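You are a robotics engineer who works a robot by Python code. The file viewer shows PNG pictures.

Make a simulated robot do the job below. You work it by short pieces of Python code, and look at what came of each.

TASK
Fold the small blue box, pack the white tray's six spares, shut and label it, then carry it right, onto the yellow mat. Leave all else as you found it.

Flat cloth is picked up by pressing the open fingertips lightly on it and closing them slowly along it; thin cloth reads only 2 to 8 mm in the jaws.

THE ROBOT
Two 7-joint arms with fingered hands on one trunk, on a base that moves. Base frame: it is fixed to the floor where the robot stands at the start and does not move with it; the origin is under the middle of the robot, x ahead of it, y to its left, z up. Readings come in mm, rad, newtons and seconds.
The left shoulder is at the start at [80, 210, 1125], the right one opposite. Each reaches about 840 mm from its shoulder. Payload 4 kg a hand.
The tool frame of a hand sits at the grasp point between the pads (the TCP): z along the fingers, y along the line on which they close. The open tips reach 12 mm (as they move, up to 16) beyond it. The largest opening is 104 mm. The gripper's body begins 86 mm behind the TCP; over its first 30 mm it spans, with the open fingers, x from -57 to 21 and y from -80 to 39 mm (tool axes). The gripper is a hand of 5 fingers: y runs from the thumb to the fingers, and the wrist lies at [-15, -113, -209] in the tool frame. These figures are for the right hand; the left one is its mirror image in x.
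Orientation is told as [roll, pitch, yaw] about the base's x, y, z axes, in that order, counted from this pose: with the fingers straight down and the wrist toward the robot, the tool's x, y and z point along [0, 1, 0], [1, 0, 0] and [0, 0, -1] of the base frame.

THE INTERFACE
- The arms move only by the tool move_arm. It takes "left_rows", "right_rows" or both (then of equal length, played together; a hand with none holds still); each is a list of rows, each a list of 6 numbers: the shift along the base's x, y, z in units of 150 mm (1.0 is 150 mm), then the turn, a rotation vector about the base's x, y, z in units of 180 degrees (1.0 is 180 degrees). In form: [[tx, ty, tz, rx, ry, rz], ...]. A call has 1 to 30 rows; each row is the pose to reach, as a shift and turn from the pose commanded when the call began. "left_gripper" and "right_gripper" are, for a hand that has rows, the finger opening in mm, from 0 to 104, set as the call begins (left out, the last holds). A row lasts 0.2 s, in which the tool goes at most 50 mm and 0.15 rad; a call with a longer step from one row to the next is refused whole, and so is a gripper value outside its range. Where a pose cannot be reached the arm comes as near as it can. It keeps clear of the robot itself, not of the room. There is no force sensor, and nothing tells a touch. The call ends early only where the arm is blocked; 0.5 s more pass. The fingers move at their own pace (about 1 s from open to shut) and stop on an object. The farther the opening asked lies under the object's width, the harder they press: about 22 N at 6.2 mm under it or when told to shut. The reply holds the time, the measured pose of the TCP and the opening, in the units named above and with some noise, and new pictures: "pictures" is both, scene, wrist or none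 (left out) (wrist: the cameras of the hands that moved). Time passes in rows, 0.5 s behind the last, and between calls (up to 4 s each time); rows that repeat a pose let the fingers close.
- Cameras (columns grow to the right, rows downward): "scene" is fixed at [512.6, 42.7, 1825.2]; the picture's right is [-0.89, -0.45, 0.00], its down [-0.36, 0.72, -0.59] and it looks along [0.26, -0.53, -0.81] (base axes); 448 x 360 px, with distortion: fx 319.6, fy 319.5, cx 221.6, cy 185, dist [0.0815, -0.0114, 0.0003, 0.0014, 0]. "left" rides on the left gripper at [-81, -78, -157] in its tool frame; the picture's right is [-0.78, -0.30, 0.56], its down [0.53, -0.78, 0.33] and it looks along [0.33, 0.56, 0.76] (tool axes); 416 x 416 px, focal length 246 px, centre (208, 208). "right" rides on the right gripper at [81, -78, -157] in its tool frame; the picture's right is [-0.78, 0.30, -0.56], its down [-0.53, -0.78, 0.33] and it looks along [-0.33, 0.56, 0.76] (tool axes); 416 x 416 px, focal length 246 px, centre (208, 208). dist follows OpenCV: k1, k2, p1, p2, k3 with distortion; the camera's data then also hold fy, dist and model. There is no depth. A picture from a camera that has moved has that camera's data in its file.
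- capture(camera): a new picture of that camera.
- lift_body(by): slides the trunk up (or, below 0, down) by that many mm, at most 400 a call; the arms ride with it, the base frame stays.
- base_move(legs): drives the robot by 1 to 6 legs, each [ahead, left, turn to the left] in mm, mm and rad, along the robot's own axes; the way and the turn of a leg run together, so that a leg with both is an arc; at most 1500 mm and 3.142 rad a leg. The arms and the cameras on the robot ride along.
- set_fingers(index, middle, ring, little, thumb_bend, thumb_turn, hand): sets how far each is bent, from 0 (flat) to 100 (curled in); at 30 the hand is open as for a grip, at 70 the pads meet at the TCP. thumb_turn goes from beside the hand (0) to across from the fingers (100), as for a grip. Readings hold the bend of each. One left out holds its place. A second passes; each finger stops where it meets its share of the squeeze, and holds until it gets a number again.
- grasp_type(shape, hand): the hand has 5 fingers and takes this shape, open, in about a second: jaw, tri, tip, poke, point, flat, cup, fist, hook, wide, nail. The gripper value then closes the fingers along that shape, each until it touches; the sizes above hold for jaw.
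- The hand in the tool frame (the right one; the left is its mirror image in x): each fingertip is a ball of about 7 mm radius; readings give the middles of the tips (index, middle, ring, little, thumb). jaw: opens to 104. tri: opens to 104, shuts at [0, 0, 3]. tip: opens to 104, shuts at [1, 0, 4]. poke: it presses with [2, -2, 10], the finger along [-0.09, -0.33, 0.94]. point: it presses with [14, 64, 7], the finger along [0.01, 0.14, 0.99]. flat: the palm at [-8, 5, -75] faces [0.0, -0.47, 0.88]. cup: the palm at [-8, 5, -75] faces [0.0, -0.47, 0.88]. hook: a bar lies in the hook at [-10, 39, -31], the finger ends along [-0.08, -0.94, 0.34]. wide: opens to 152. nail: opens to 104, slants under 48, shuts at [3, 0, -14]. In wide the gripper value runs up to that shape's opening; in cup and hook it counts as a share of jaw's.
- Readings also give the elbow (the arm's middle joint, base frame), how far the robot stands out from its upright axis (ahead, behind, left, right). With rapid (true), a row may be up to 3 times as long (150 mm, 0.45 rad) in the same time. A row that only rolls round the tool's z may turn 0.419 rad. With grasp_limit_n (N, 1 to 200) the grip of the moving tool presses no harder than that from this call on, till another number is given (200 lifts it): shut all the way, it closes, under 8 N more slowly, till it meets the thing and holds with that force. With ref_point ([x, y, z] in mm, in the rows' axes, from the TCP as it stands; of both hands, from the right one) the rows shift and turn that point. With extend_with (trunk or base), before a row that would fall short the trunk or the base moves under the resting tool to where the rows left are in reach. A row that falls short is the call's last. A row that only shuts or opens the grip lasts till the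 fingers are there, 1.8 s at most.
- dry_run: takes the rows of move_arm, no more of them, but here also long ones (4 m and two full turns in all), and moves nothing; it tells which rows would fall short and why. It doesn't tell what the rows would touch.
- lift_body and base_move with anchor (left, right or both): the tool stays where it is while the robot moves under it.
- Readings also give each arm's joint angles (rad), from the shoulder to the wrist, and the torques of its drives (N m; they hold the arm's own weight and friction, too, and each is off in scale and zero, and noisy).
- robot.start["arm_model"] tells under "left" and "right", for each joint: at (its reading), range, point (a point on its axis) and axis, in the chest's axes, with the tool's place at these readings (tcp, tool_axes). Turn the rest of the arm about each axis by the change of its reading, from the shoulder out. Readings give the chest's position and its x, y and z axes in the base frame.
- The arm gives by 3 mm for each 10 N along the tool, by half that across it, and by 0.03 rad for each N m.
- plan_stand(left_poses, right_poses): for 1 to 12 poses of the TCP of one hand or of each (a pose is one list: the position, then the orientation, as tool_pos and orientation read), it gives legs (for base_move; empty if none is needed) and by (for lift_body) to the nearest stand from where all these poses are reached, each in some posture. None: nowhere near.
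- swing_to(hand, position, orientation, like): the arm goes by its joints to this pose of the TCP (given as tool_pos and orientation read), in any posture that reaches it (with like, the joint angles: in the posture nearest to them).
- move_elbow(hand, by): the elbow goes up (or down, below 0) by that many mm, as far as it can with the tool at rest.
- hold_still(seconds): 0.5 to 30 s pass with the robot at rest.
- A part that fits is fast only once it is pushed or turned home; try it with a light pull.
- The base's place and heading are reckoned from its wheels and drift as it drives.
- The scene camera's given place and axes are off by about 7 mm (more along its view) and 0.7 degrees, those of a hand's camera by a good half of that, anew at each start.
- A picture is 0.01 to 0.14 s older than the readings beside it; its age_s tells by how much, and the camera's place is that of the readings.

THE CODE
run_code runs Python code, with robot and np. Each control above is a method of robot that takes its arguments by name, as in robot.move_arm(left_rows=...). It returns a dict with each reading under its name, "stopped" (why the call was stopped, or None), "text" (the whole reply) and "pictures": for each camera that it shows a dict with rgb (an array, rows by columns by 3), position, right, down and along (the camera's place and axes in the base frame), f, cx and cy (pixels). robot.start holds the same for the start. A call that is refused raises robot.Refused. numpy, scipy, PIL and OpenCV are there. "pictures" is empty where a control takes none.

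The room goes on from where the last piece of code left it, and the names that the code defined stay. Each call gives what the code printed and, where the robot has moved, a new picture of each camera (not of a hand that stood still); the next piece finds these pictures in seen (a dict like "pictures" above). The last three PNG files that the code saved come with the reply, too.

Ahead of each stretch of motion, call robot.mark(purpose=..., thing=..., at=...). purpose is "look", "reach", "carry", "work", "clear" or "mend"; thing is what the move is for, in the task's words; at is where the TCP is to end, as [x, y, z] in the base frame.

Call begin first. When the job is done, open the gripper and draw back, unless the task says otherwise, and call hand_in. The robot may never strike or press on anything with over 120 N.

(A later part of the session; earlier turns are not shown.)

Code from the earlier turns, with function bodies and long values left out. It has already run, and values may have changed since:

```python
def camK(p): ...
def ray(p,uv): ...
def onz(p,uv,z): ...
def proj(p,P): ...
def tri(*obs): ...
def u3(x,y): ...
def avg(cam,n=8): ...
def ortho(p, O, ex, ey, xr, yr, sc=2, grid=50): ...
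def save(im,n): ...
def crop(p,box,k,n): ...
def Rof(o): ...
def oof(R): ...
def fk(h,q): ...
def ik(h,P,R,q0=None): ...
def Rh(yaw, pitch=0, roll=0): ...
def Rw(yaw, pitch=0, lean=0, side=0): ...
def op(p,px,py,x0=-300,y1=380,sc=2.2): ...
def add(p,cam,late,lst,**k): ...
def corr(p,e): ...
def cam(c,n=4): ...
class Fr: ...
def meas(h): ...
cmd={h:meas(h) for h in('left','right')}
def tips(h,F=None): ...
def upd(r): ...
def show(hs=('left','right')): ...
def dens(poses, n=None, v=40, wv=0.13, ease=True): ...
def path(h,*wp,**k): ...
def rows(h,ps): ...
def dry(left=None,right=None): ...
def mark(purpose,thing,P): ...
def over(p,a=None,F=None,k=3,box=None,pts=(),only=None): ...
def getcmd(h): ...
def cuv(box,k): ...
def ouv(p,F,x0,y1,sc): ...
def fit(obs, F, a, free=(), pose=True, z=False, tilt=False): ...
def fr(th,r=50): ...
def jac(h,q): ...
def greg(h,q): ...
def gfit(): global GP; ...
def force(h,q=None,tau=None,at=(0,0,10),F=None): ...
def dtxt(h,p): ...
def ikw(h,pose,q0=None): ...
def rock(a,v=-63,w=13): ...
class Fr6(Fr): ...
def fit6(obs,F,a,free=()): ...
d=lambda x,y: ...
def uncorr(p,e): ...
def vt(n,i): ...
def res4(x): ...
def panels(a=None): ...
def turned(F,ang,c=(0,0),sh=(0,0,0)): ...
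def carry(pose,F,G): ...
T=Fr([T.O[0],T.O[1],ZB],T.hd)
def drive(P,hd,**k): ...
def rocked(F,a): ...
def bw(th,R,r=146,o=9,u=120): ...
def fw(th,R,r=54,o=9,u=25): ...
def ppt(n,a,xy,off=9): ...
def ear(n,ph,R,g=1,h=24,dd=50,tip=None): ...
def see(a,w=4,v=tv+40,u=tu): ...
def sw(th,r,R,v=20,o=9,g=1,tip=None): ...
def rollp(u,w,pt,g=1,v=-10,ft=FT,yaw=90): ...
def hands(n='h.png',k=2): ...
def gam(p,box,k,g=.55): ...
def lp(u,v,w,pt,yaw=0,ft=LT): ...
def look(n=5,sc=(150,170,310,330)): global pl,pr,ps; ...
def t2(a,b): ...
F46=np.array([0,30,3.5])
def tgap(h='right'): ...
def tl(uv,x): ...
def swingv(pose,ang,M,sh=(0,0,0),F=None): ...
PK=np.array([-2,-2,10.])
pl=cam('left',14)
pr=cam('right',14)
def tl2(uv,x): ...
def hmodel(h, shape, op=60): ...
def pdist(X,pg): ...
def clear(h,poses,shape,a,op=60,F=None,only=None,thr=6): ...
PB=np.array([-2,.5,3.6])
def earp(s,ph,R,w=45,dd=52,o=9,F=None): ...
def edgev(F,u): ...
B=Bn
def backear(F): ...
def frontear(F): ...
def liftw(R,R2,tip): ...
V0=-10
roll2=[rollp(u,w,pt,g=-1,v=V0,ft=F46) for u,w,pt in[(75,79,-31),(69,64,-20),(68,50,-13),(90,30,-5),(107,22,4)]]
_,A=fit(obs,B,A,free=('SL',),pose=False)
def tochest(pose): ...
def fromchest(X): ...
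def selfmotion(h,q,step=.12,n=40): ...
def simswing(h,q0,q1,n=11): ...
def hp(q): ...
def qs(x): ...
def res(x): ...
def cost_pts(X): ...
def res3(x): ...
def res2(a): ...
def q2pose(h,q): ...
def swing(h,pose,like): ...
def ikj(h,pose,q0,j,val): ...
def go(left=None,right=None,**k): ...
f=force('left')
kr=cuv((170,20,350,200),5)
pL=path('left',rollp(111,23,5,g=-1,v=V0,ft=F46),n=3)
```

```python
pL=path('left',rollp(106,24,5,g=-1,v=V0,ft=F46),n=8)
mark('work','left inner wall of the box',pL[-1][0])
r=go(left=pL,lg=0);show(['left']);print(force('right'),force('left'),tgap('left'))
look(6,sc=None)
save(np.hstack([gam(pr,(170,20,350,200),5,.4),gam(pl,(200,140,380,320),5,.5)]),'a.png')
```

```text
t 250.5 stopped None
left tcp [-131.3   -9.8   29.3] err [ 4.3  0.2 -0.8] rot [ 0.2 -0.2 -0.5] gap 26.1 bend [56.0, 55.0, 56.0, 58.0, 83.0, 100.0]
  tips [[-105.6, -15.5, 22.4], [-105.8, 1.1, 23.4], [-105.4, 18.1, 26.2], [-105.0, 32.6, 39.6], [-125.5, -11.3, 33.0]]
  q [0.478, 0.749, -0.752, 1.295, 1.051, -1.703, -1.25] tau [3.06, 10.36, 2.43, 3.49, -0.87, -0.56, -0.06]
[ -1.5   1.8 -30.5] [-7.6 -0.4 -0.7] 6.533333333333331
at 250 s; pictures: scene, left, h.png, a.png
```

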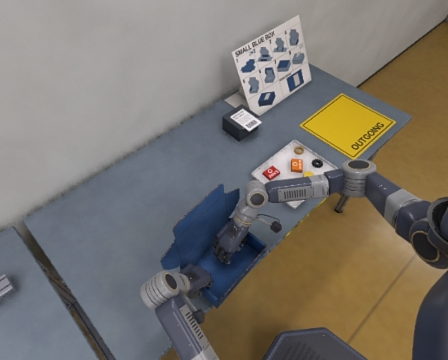

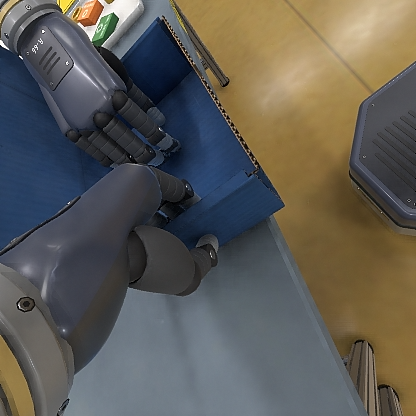

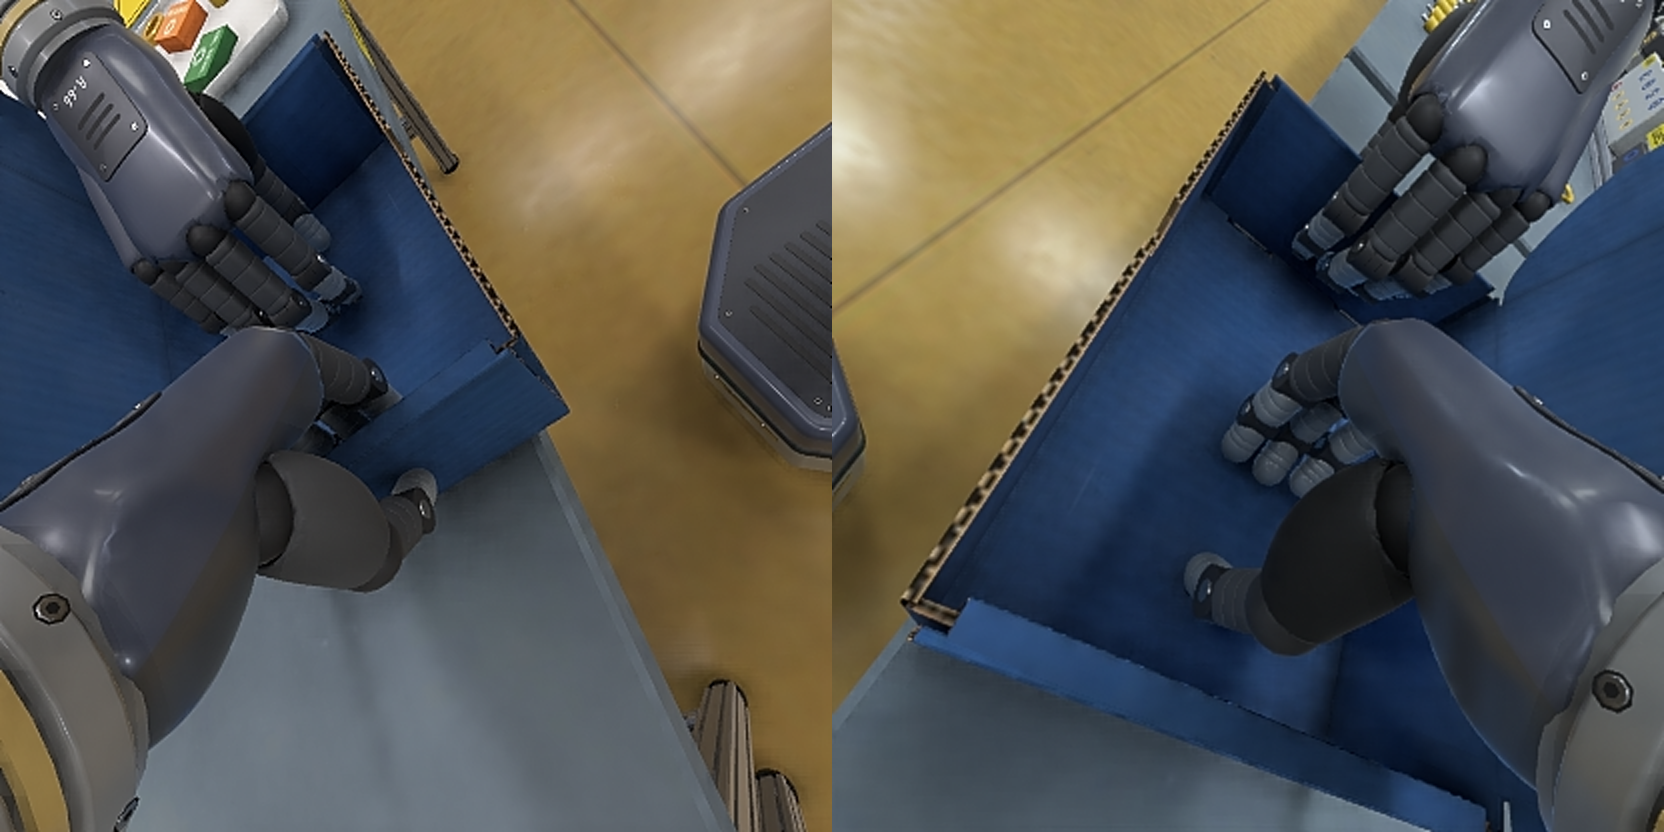

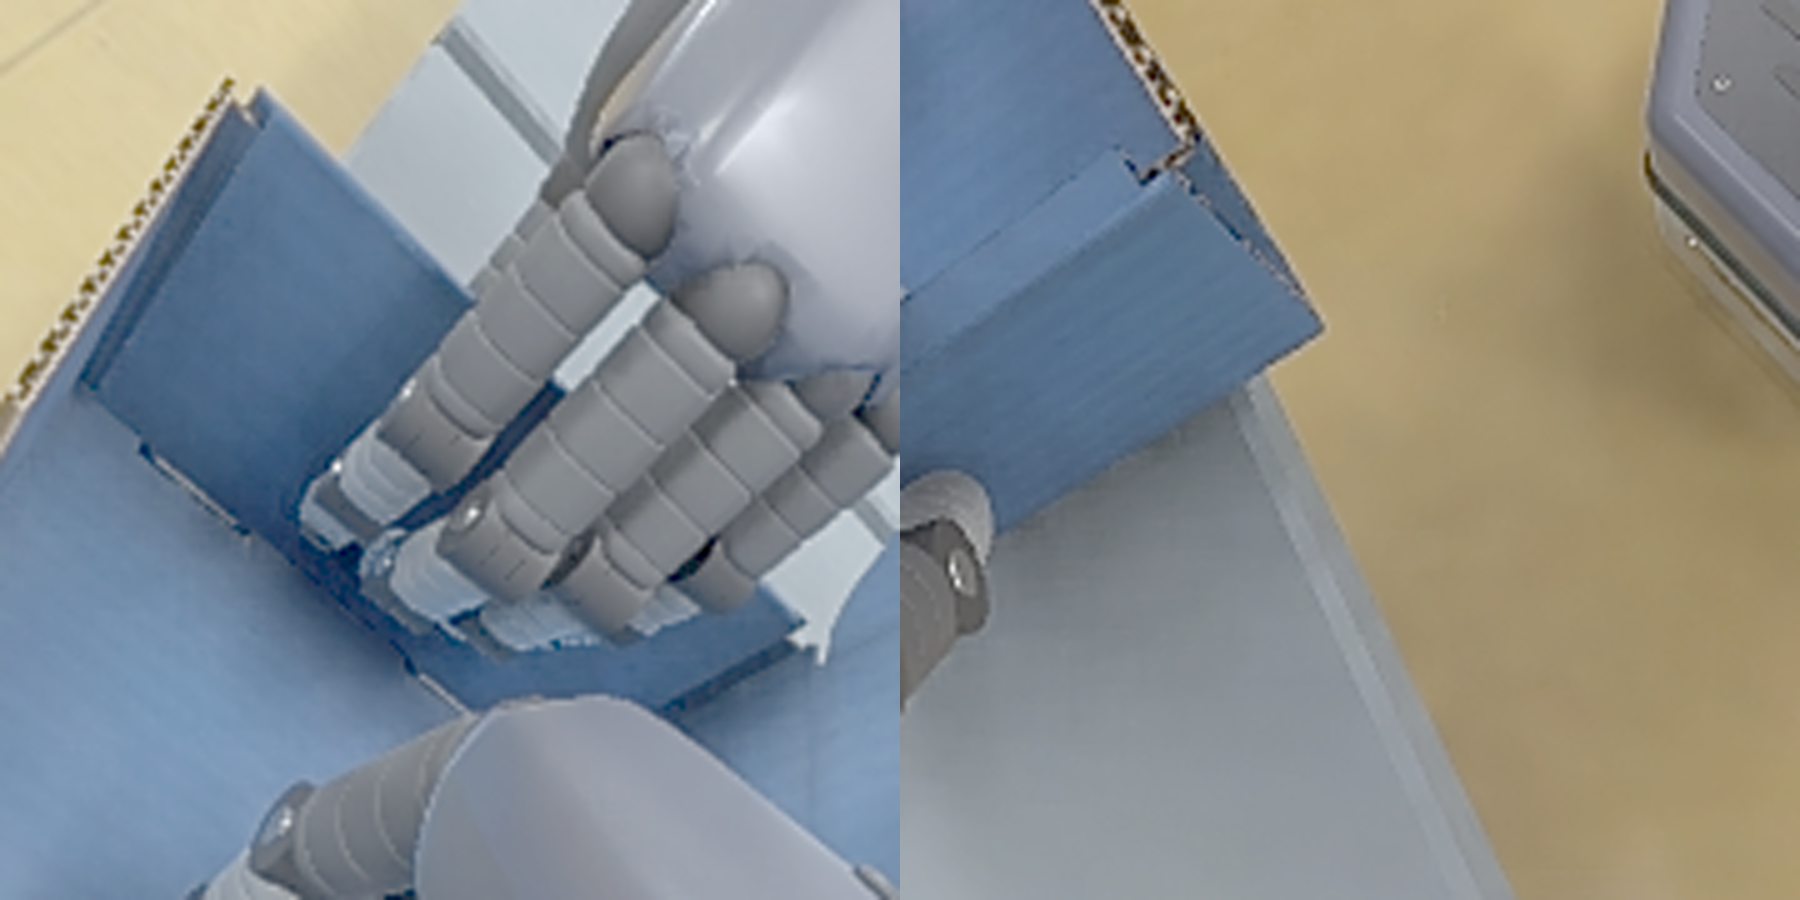

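```python
PKR=PK*[-1,1,1];PBR=PB*[-1,1,1]
def hh(poseR,shR,opR,poseL,shL,opL,n=3):
    o=[]
    for a,x,r in hmodel('right',shR,opR):
        for b,y,s in hmodel('left',shL,opL):
            o.append((round(float(np.linalg.norm(poseR[0]+poseR[1]@x-poseL[0]-poseL[1]@y)-r-s),1),a,b))
    return sorted(o)[:n]
Lp=meas('left')
for v in(-51,-55):
  for pt in(-26,-32):
    print(v,pt,[hh(B.pose((-108.5,v,w_),(0,pt,0),PKR),'poke',0,Lp,'jaw',26,2) for w_ in(95,70)])
wR=[B.pose((39,-2,50),(88,0,0)),B.pose((25,-25,105),(62,-8,0)),B.pose((-45,-62,112),(15,-24,0))]
wR2=[B.pose((-100,-57,96),(0,-28,0),PKR),B.pose((-108.5,-54,82),(0,-28,0),PKR),B.pose((-108.5,-54,37),(0,-28,0),PKR)]
pR=path('right',*wR);print(len(pR),dtxt('right',pR+dens([wR[-1]]+wR2)))
print(clear('right',dens([cmd['right']]+wR,v=8)[3:],'jaw',A,op=40,thr=10),min(hh(q,'jaw',40,Lp,'jaw',26,1) for q in pR))
```

```text
-51 -26 [[(18.5, 'itip', 'imcp'), (18.5, 'mpip', 'palm')], [(11.7, 'mpip', 'palm'), (13.7, 'mpip', 'imcp')]]
-51 -32 [[(19.1, 'itip', 'imcp'), (22.9, 'mpip', 'palm')], [(16.3, 'mpip', 'palm'), (18.1, 'mpip', 'imcp')]]
-55 -26 [[(21.5, 'mpip', 'palm'), (22.3, 'itip', 'imcp')], [(15.2, 'mpip', 'palm'), (16.5, 'mpip', 'imcp')]]
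-55 -32 [[(22.9, 'itip', 'imcp'), (26.1, 'mpip', 'palm')], [(19.9, 'mpip', 'palm'), (21.1, 'mpip', 'imcp')]]
12 every row is in reach
[] [(33.7, 'itip', 'imcp')]
at 250 s; pictures: scene
```

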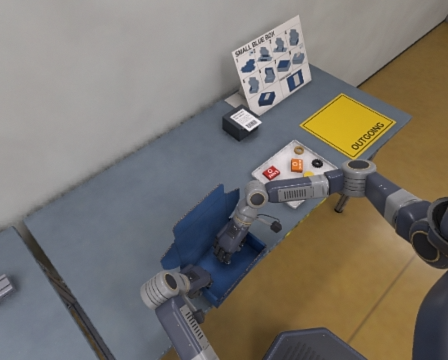

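```python
go(left=[rollp(102.5,23.5,5,g=-1,v=V0,ft=F46)],grasp_limit_n=9);print(force('left'))
w2=B.pose((-108.5,-52,84),(0,-26,0),PKR)
mark('reach','top of the left inner wall',w2[0])
go(right=pR)
upd(robot.grasp_type(shape='poke',hand='right'))
p=path('right',B.pose((-98,-56,97),(0,-26,0),PKR),w2,v=[35,15]);print(dtxt('right',p))
go(right=p);show();print(force('right'),force('left'),tgap('left'))
look(6)
save(np.hstack([over(pl,A,k=2,pts=[tips('right')[0]],only=['SL','IL','F','base']),over(pr,A,k=2,only=['SL','IL','F','base'],pts=[tips('right')[0]])]),'h.png')
```

```text
[-4.3 -0.3 -1.2]
every row is in reach
t 257.7 stopped None
left tcp [-132.4   -9.    28.9] err [-0.4  1.  -0.7] rot [ 0.4 -0.1 -0.3] gap 20.0 bend [58.0, 59.0, 59.0, 62.0, 79.0, 100.0]
  tips [[-110.6, -15.7, 23.0], [-110.3, 1.9, 23.2], [-110.0, 19.3, 25.7], [-110.5, 34.3, 39.0], [-132.6, -9.8, 29.7]]
  q [0.476, 0.747, -0.752, 1.302, 1.047, -1.703, -1.243] tau [0.6, 10.1, 2.02, 4.18, 0.45, 0.21, 0.0]
right tcp [-104.4  -56.1   94.6] err [ 2.1 -1.6  0.7] rot [0.3 0.2 0. ] gap 0.1 bend [71.0, 93.0, 95.0, 96.0, 100.0, 100.0]
  tips [[-105.9, -53.7, 92.7], [-95.4, -79.4, 135.5], [-79.1, -86.5, 140.8], [-67.3, -91.4, 146.6], [-111.1, -76.4, 130.0]]
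  q [-0.211, 0.764, -1.321, 1.623, -0.367, -1.772, 1.443] tau [0.07, 11.78, 4.03, 2.12, -1.65, 0.07, 0.04]
[ 0.8  2.3 -0.5] [-1.3  0.6 -0.1] 8.633333333333333
at 258 s; pictures: scene, right, left, s.png, h.png
```

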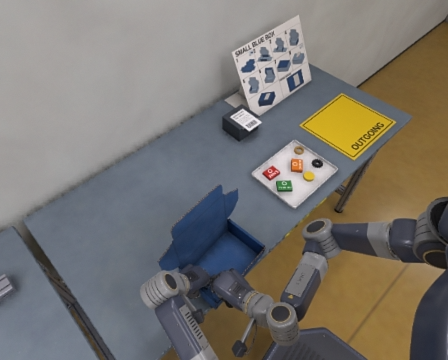

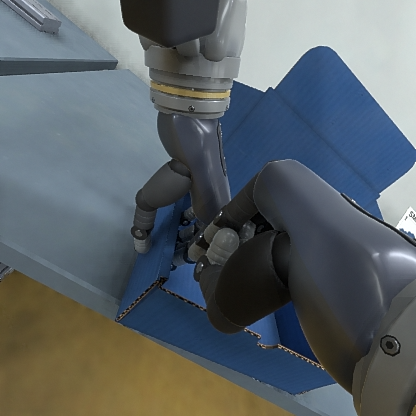

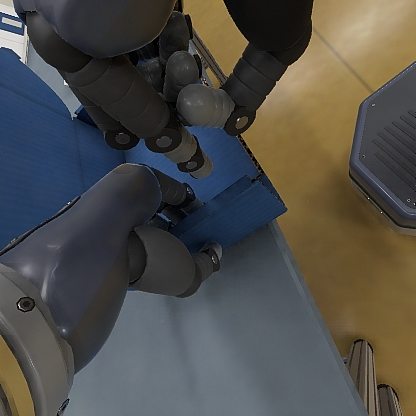

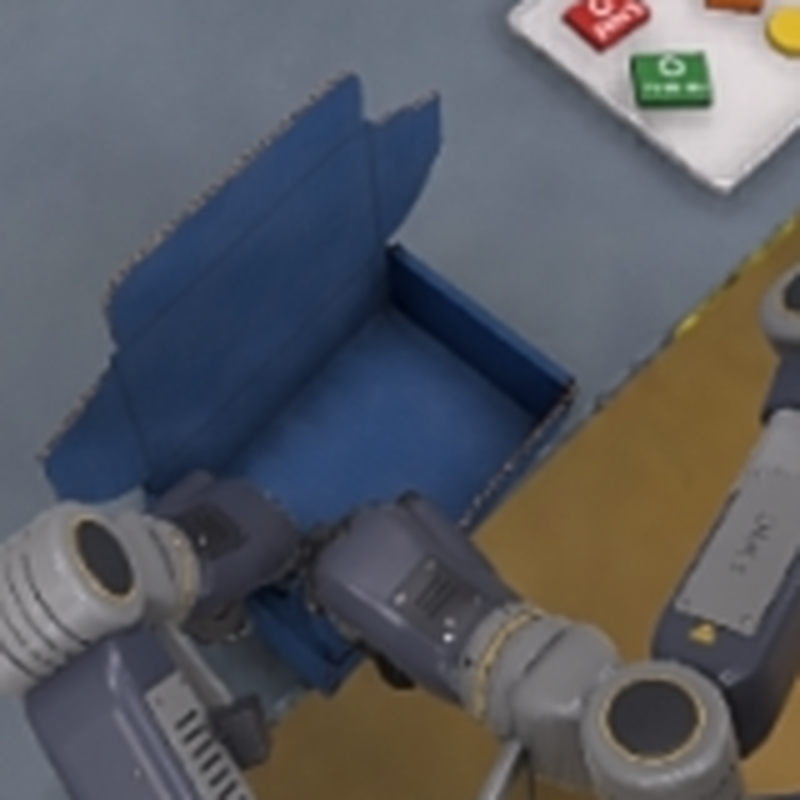

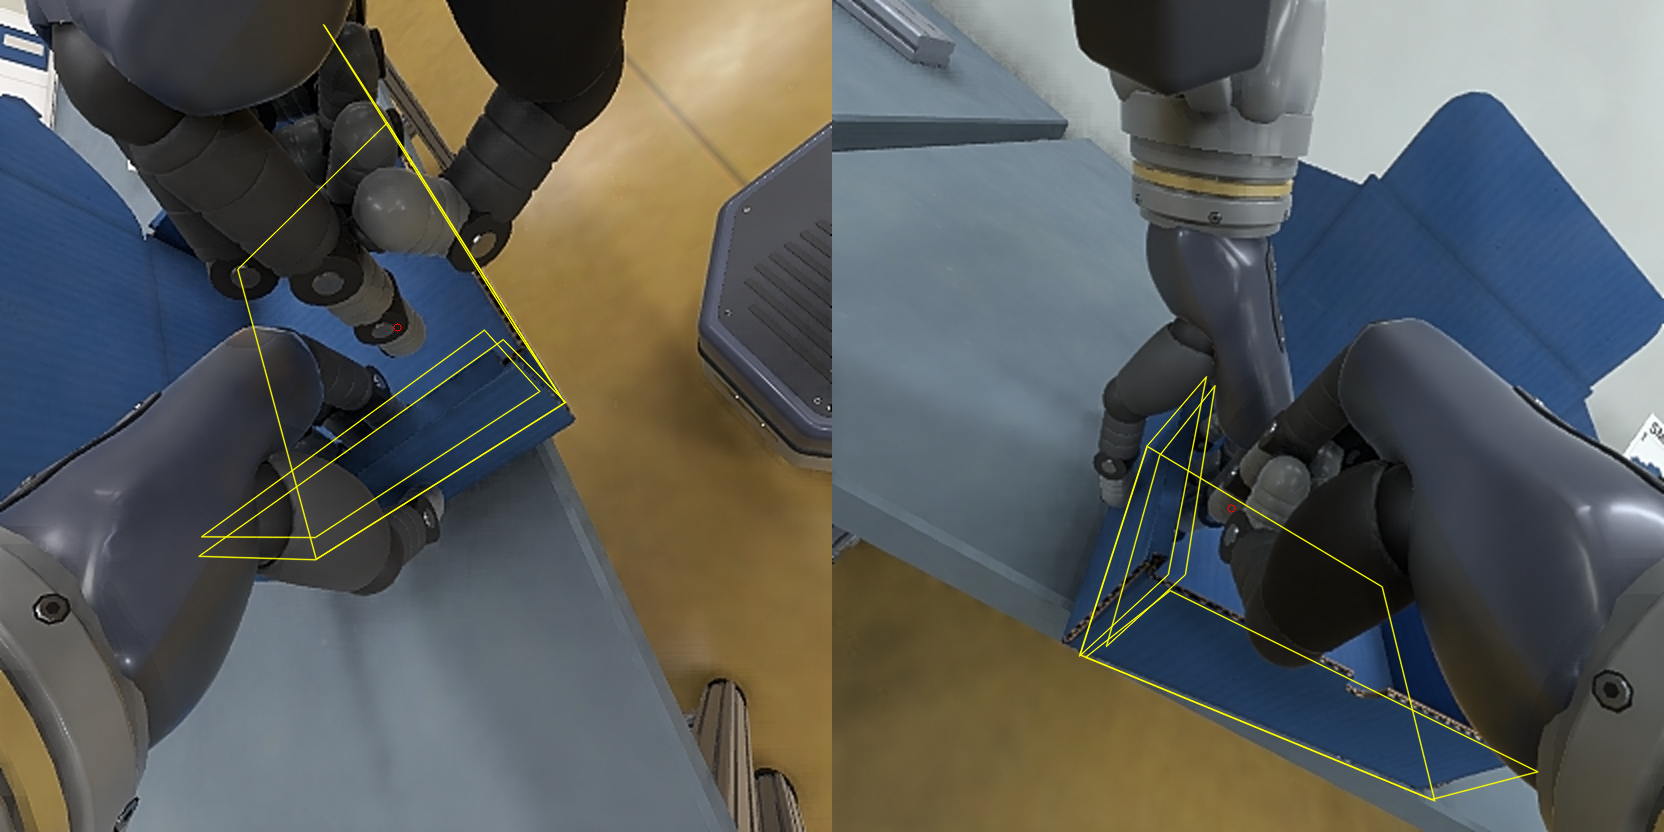

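```python
bl=(160,140,300,280);br=(100,200,240,340)
save(np.hstack([gam(pl,bl,6,.5),gam(pr,br,6,.5)]),'a.png')
```

```text
at 258 s; pictures: a.png
```

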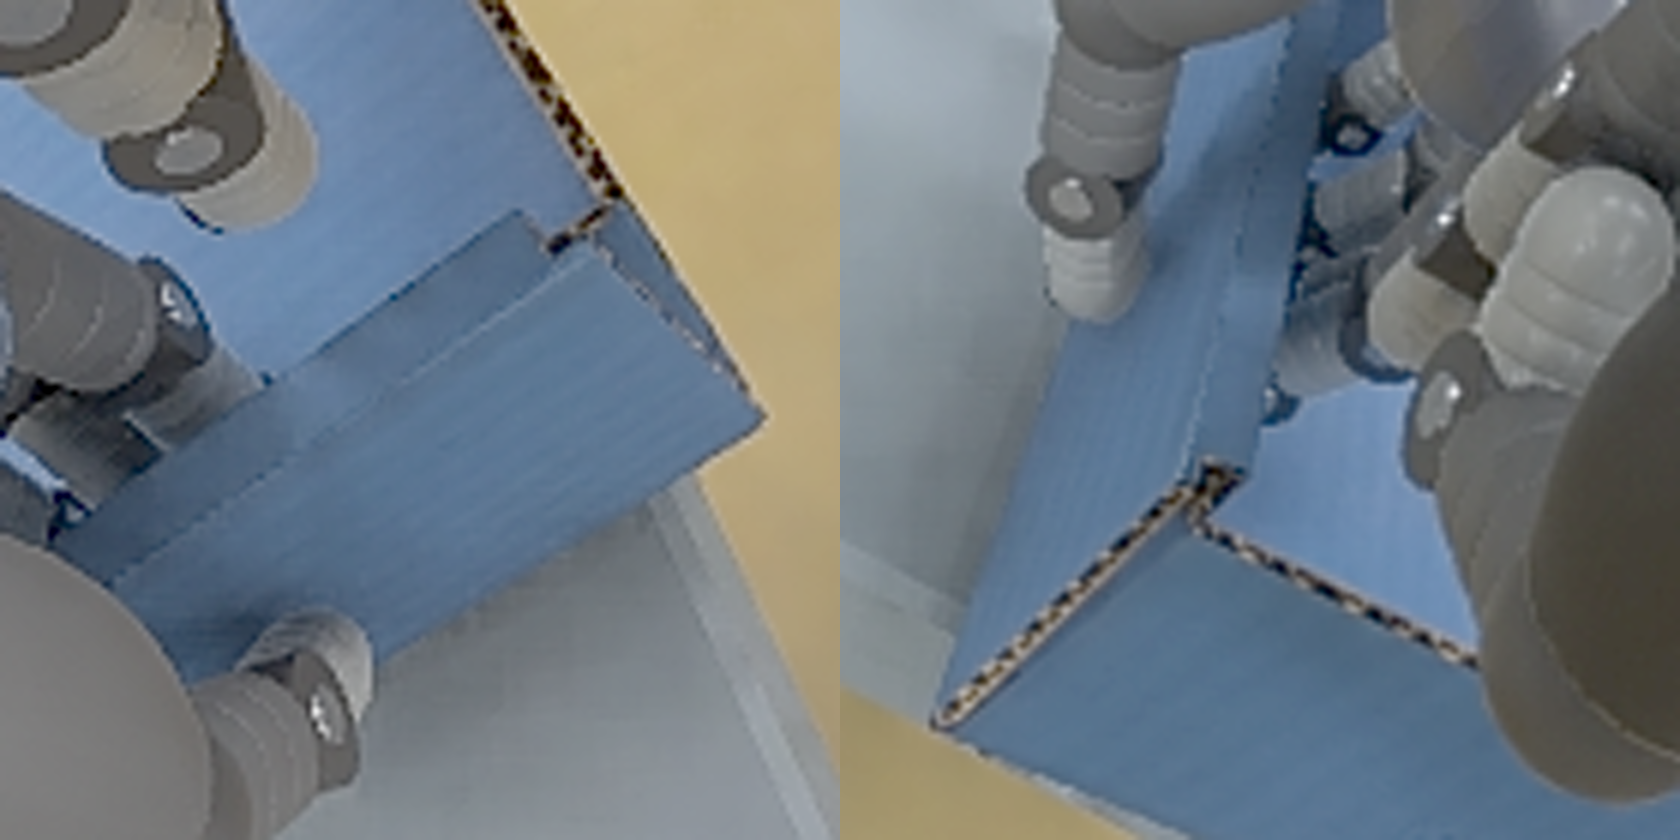

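```python
kl=cuv(bl,6);kr_=cuv(br,6);kr=lambda x,y:kr_(x-840,y)
for n,a,b in[('spine in',(520,208),(1250,465)),('spine out',(562,255),(1197,457)),('foot',(767,415),(930,722)),('F top',(615,200),(1193,522))]:
    X,e=tri((pl,kl(*a)),(pr,kr(*b)));print(n,B.loc(X).round(1),e)
for uv in[(1250,465),(1197,457),(1310,200),(1250,200)]: print(uv,B.loc(onz(pr,kr(*uv),B.O[2]+72)).round(1))
for uv in[(520,208),(562,255),(200,425),(235,480)]: print(uv,B.loc(onz(pl,kl(*uv),B.O[2]+72)).round(1))
print(B.loc(onz(pl,kl(252,178),B.O[2]+92.7)).round(1))
```

```text
spine in [-119.4  -71.4   74.1] [0.1, 0.1]
spine out [-125.5  -72.4   72.2] [0.1, 0.1]
foot [-126.3  -75.2    6.3] [0.2, 0.2]
F top [-122.9  -79.3   70.2] [0.2, 0.2]
(1250, 465) [-118.2  -69.4   72. ]
(1197, 457) [-125.3  -72.1   72. ]
(1310, 200) [-117.   -17.2   72. ]
(1250, 200) [-126.6  -24.6   72. ]
(520, 208) [-118.2  -71.1   72. ]
(562, 255) [-125.4  -72.4   72. ]
(200, 425) [-117.1  -28.8   72. ]
(235, 480) [-125.4  -30.2   72. ]
[-110.8  -53.9   92.7]
at 258 s; pictures: none, as the robot has not moved
```

```python
w2=B.pose((-118,-51,74),(0,-26,0),PKR)
mark('reach','top of the left inner wall',w2[0])
go(right=path('right',B.pose((-117,-51,80),(0,-26,0),PKR),w2,n=2));show(['right']);print(force('right'))
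look(6,sc=None)
save(np.hstack([gam(pl,bl,6,.5),gam(pr,br,6,.5)]),'a.png')
```

```text
t 258.5 stopped None
right tcp [-114.9  -54.8   85.2] err [ 1.1 -1.2  1.3] rot [0.3 0.1 0.2] gap 0.1 bend [71.0, 93.0, 95.0, 96.0, 100.0, 100.0]
  tips [[-116.4, -52.3, 83.3], [-105.8, -78.1, 126.1], [-89.4, -85.2, 131.3], [-77.6, -90.1, 137.1], [-121.5, -75.1, 120.5]]
  q [-0.244, 0.763, -1.312, 1.569, -0.372, -1.747, 1.468] tau [0.43, 11.06, 3.3, 2.25, -1.71, 0.16, 0.11]
[ 0.2  2.6 -0.8]
at 259 s; pictures: scene, right, h.png, a.png
```

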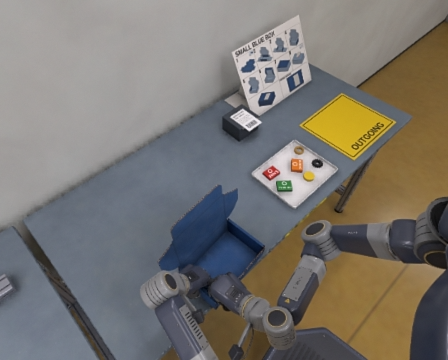

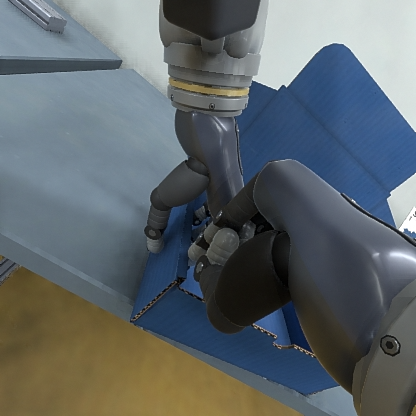

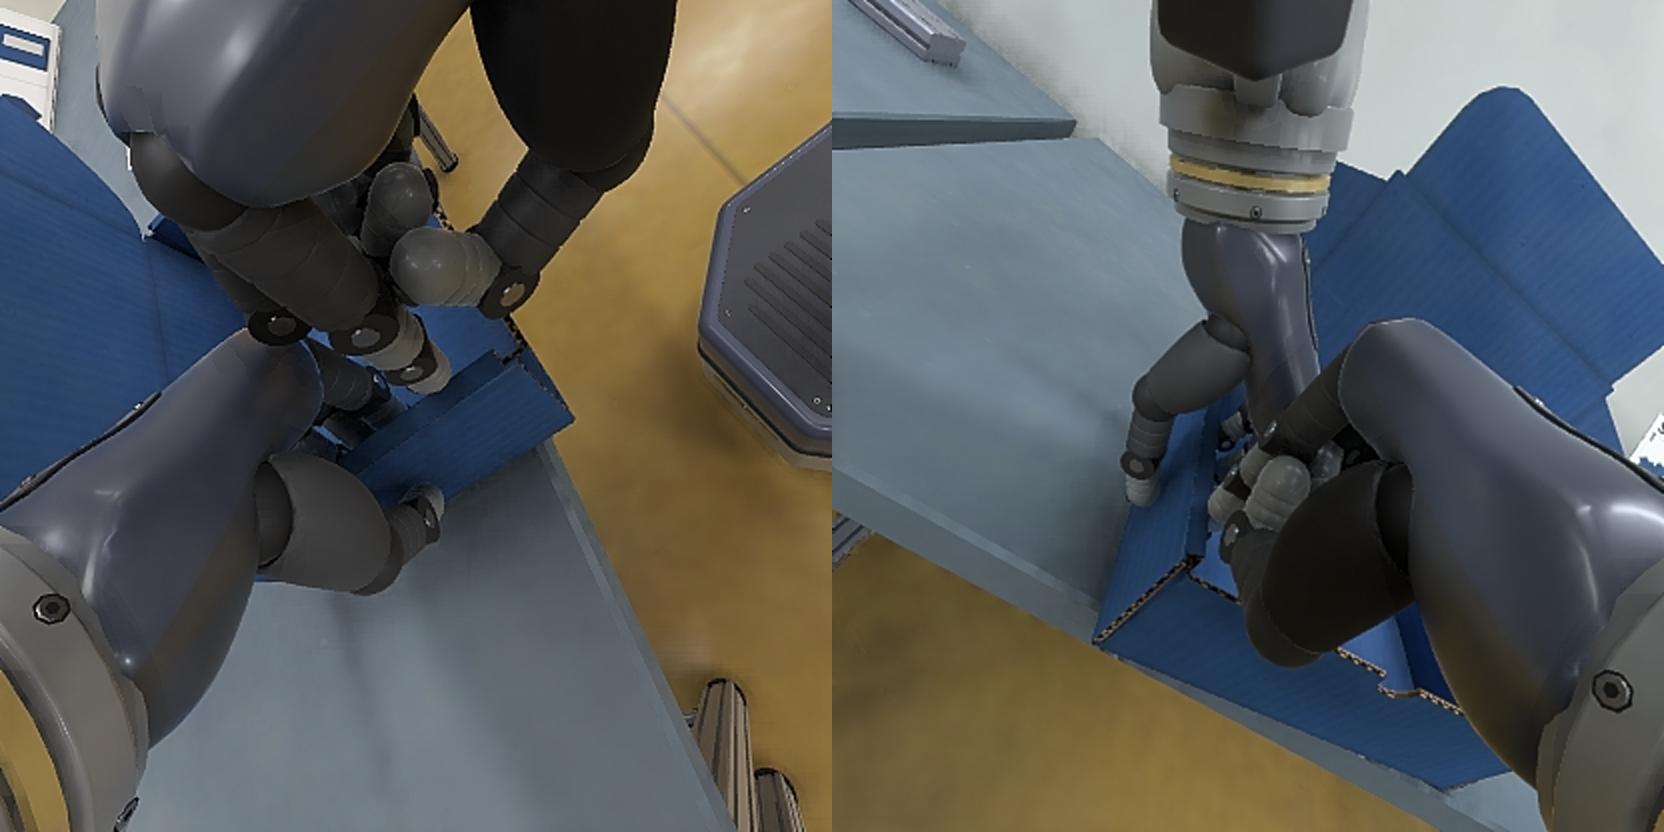

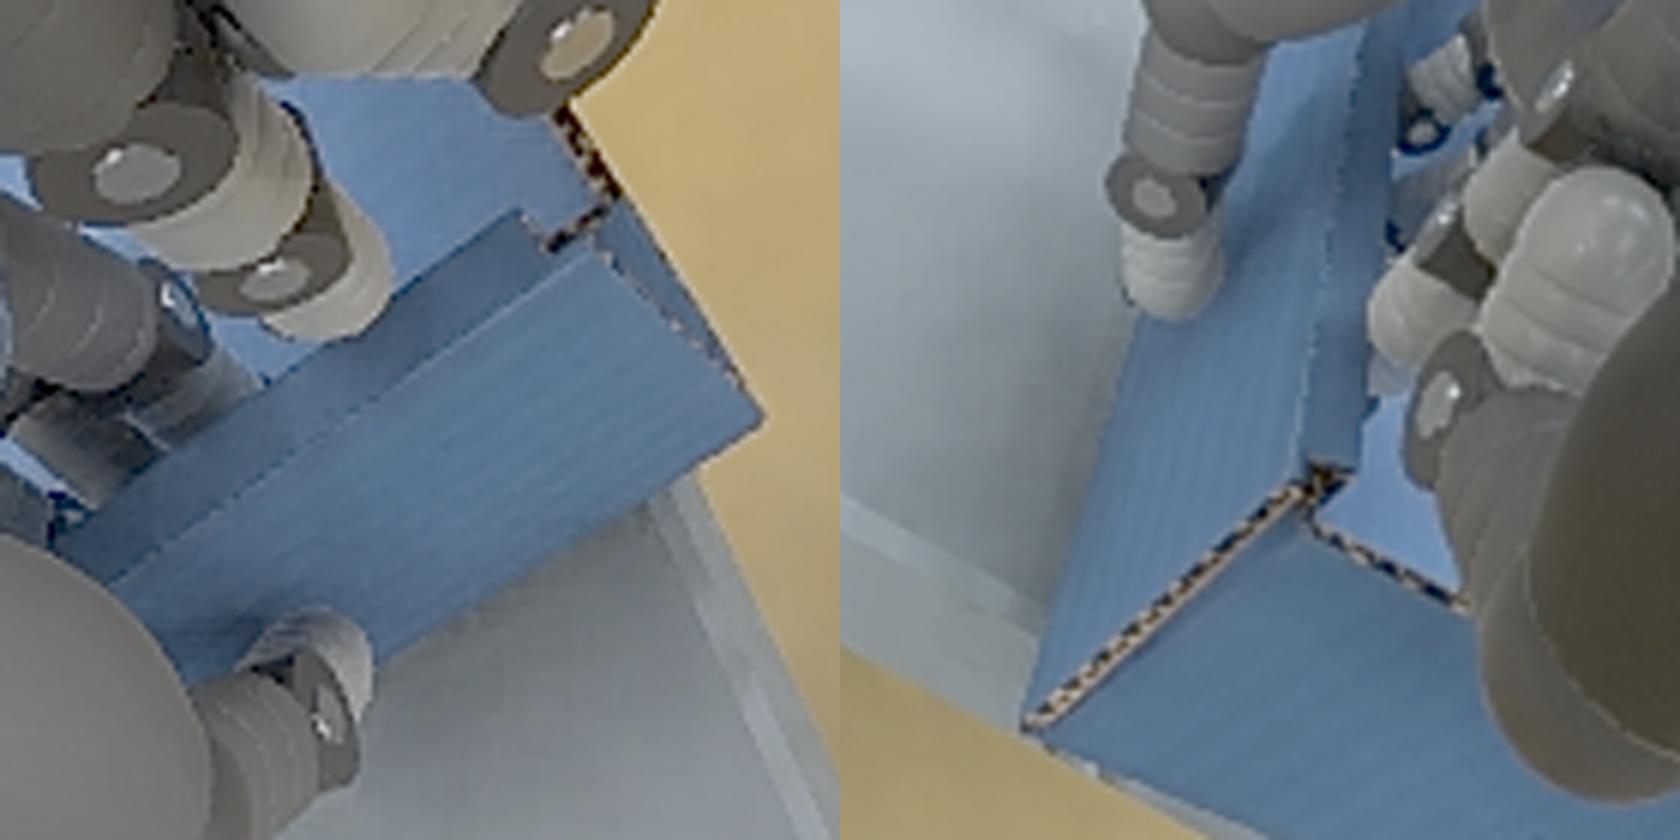

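```python
w3=B.pose((-119.3,-51,40),(0,-26,0),PKR)
mark('work','top of the left inner wall',w3[0])
go(right=path('right',B.pose((-119.3,-51,68),(0,-26,0),PKR),w3,v=[6,7]));show();print(force('right'),force('left'),tgap('left'))
look(6,sc=None)
save(np.hstack([gam(pl,bl,6,.5),gam(pr,br,6,.5)]),'a.png')
```

```text
t 260.2 stopped None
left tcp [-133.1  -11.2   30.3] err [-1.  -1.2  0.7] rot [ 0.5 -0.5 -0.1] gap 18.9 bend [59.0, 59.0, 59.0, 63.0, 77.0, 100.0]
  tips [[-112.4, -17.1, 24.2], [-111.9, 0.1, 24.9], [-112.3, 16.9, 27.8], [-113.8, 30.9, 40.4], [-134.1, -10.7, 31.3]]
  q [0.475, 0.749, -0.752, 1.288, 1.044, -1.696, -1.248] tau [-0.49, 9.56, 1.6, 5.34, 1.44, -0.31, 0.18]
right tcp [-119.2  -57.9   75.4] err [-1.9 -4.3 25.5] rot [ 1.1 -2.5  0.4] gap 0.1 bend [68.0, 93.0, 95.0, 96.0, 100.0, 100.0]
  tips [[-119.8, -51.5, 74.4], [-109.0, -82.7, 115.1], [-92.5, -89.9, 119.6], [-80.5, -95.0, 124.9], [-124.9, -79.6, 110.1]]
  q [-0.241, 0.738, -1.351, 1.536, -0.422, -1.705, 1.532] tau [2.83, -9.15, -4.52, -6.71, 9.87, -0.84, -0.44]
[ -0.6  -0.3 -52.8] [ 1.  -2.7  2.8] 8.333333333333332
at 260 s; pictures: scene, right, h.png, a.png
```

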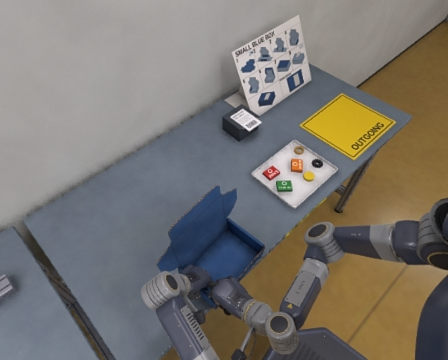

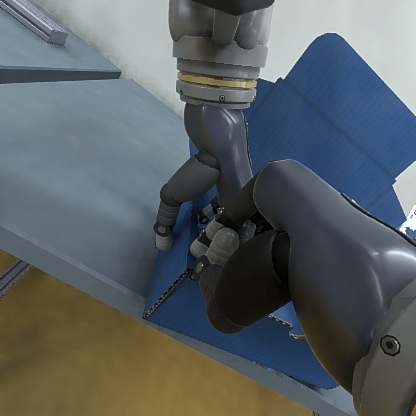

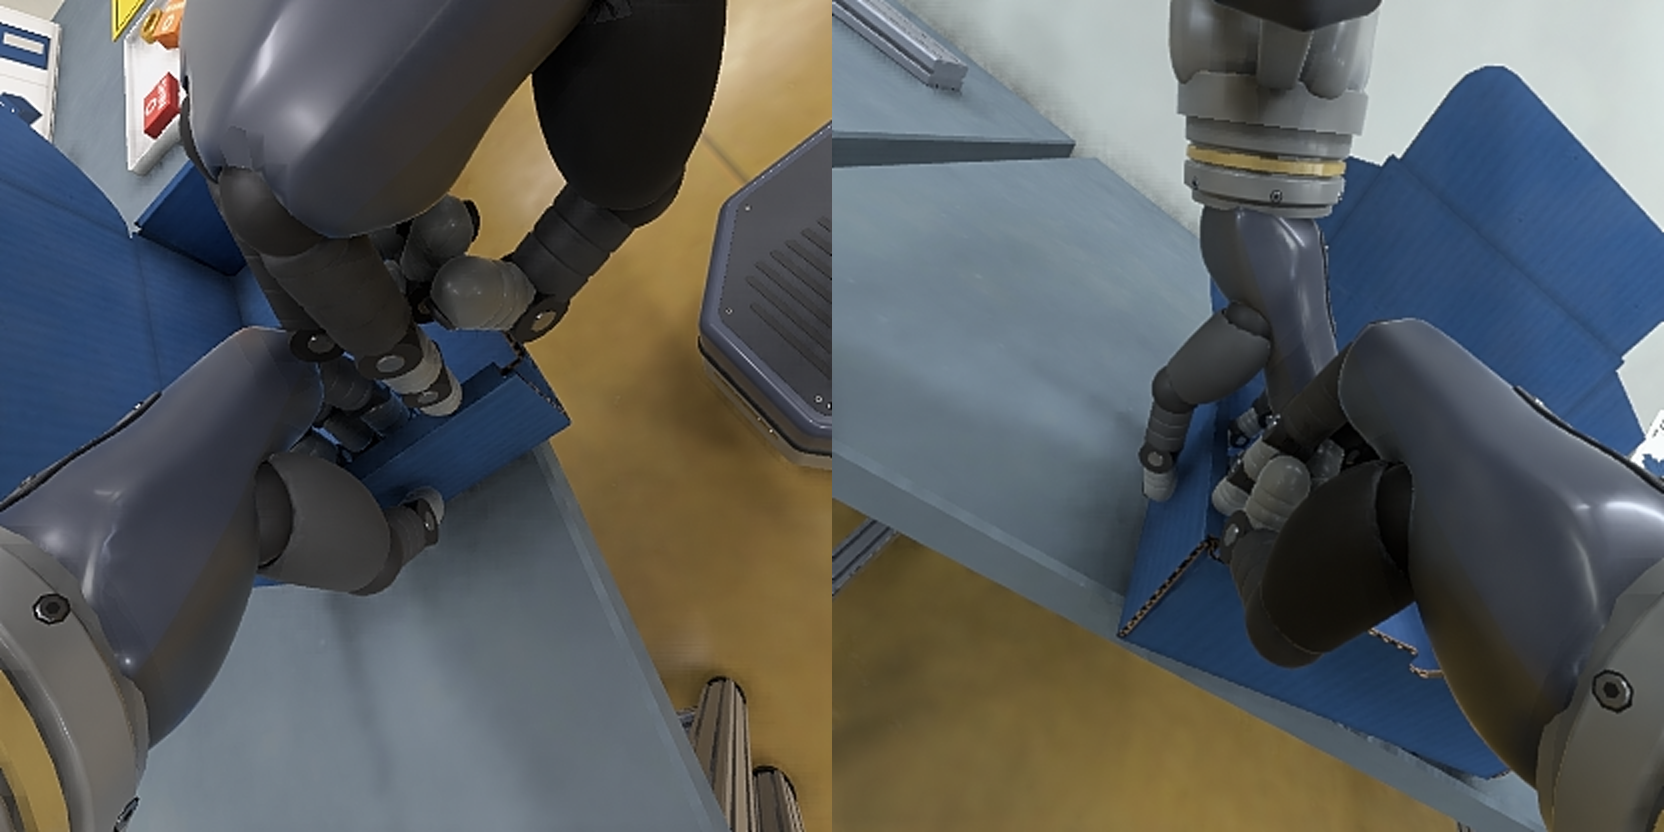

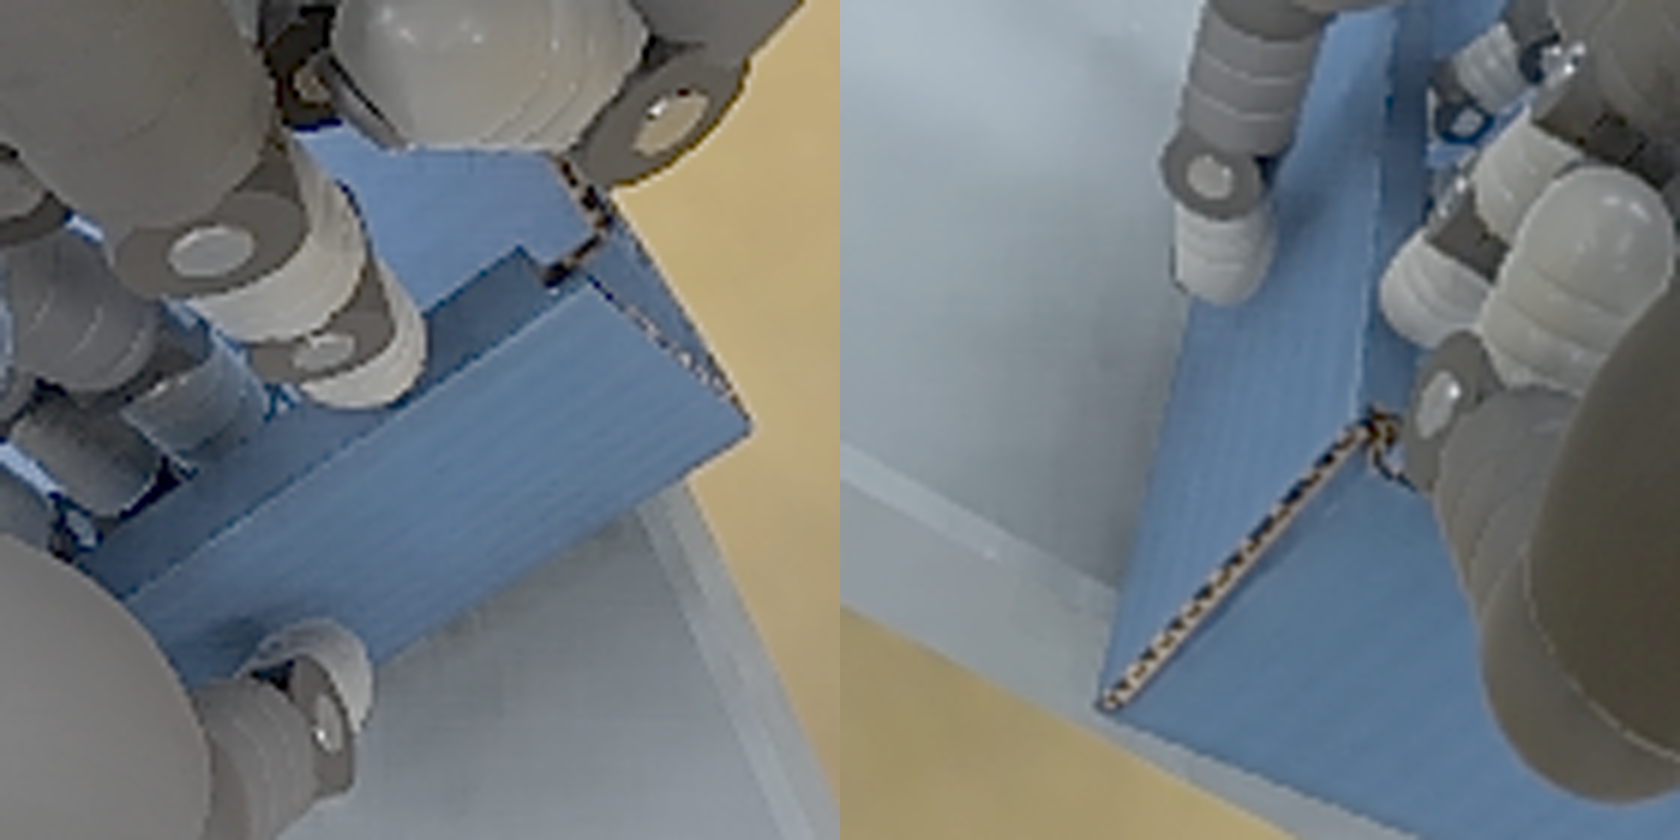

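```python
w=[B.pose((-119,-52,84),(0,-26,0),PKR),B.pose((-90,-75,125),(0,-22,0),PKR)]
mark('clear','top of the left inner wall',w[-1][0])
go(right=path('right',*w,v=[16,35]));show(['left'])
look(6,sc=(230,90,420,230))
save(np.hstack([gam(pl,bl,6,.5),gam(pr,(60,200,200,340),6,.5)]),'a.png')
print('robot',T.loc([197.7,-219.8,0]).round(0),np.degrees(-.216)-T.hd)
```

```text
t 261.7 stopped None
left tcp [-133.    -9.    29.8] err [-0.9  1.   0.2] rot [ 0.4 -0.1 -0.3] gap 18.3 bend [59.0, 58.0, 59.0, 63.0, 77.0, 100.0]
  tips [[-111.4, -15.0, 23.6], [-111.6, 2.3, 22.9], [-112.1, 19.0, 27.3], [-112.7, 34.2, 40.2], [-133.5, -10.4, 30.5]]
  q [0.478, 0.747, -0.752, 1.3, 1.047, -1.703, -1.243] tau [-0.13, 9.77, 1.74, 4.13, 0.61, 0.19, 0.03]
robot [  89. -531. -821.] 7.92411162517422
at 262 s; pictures: scene, right, h.png, s.png, a.png
```

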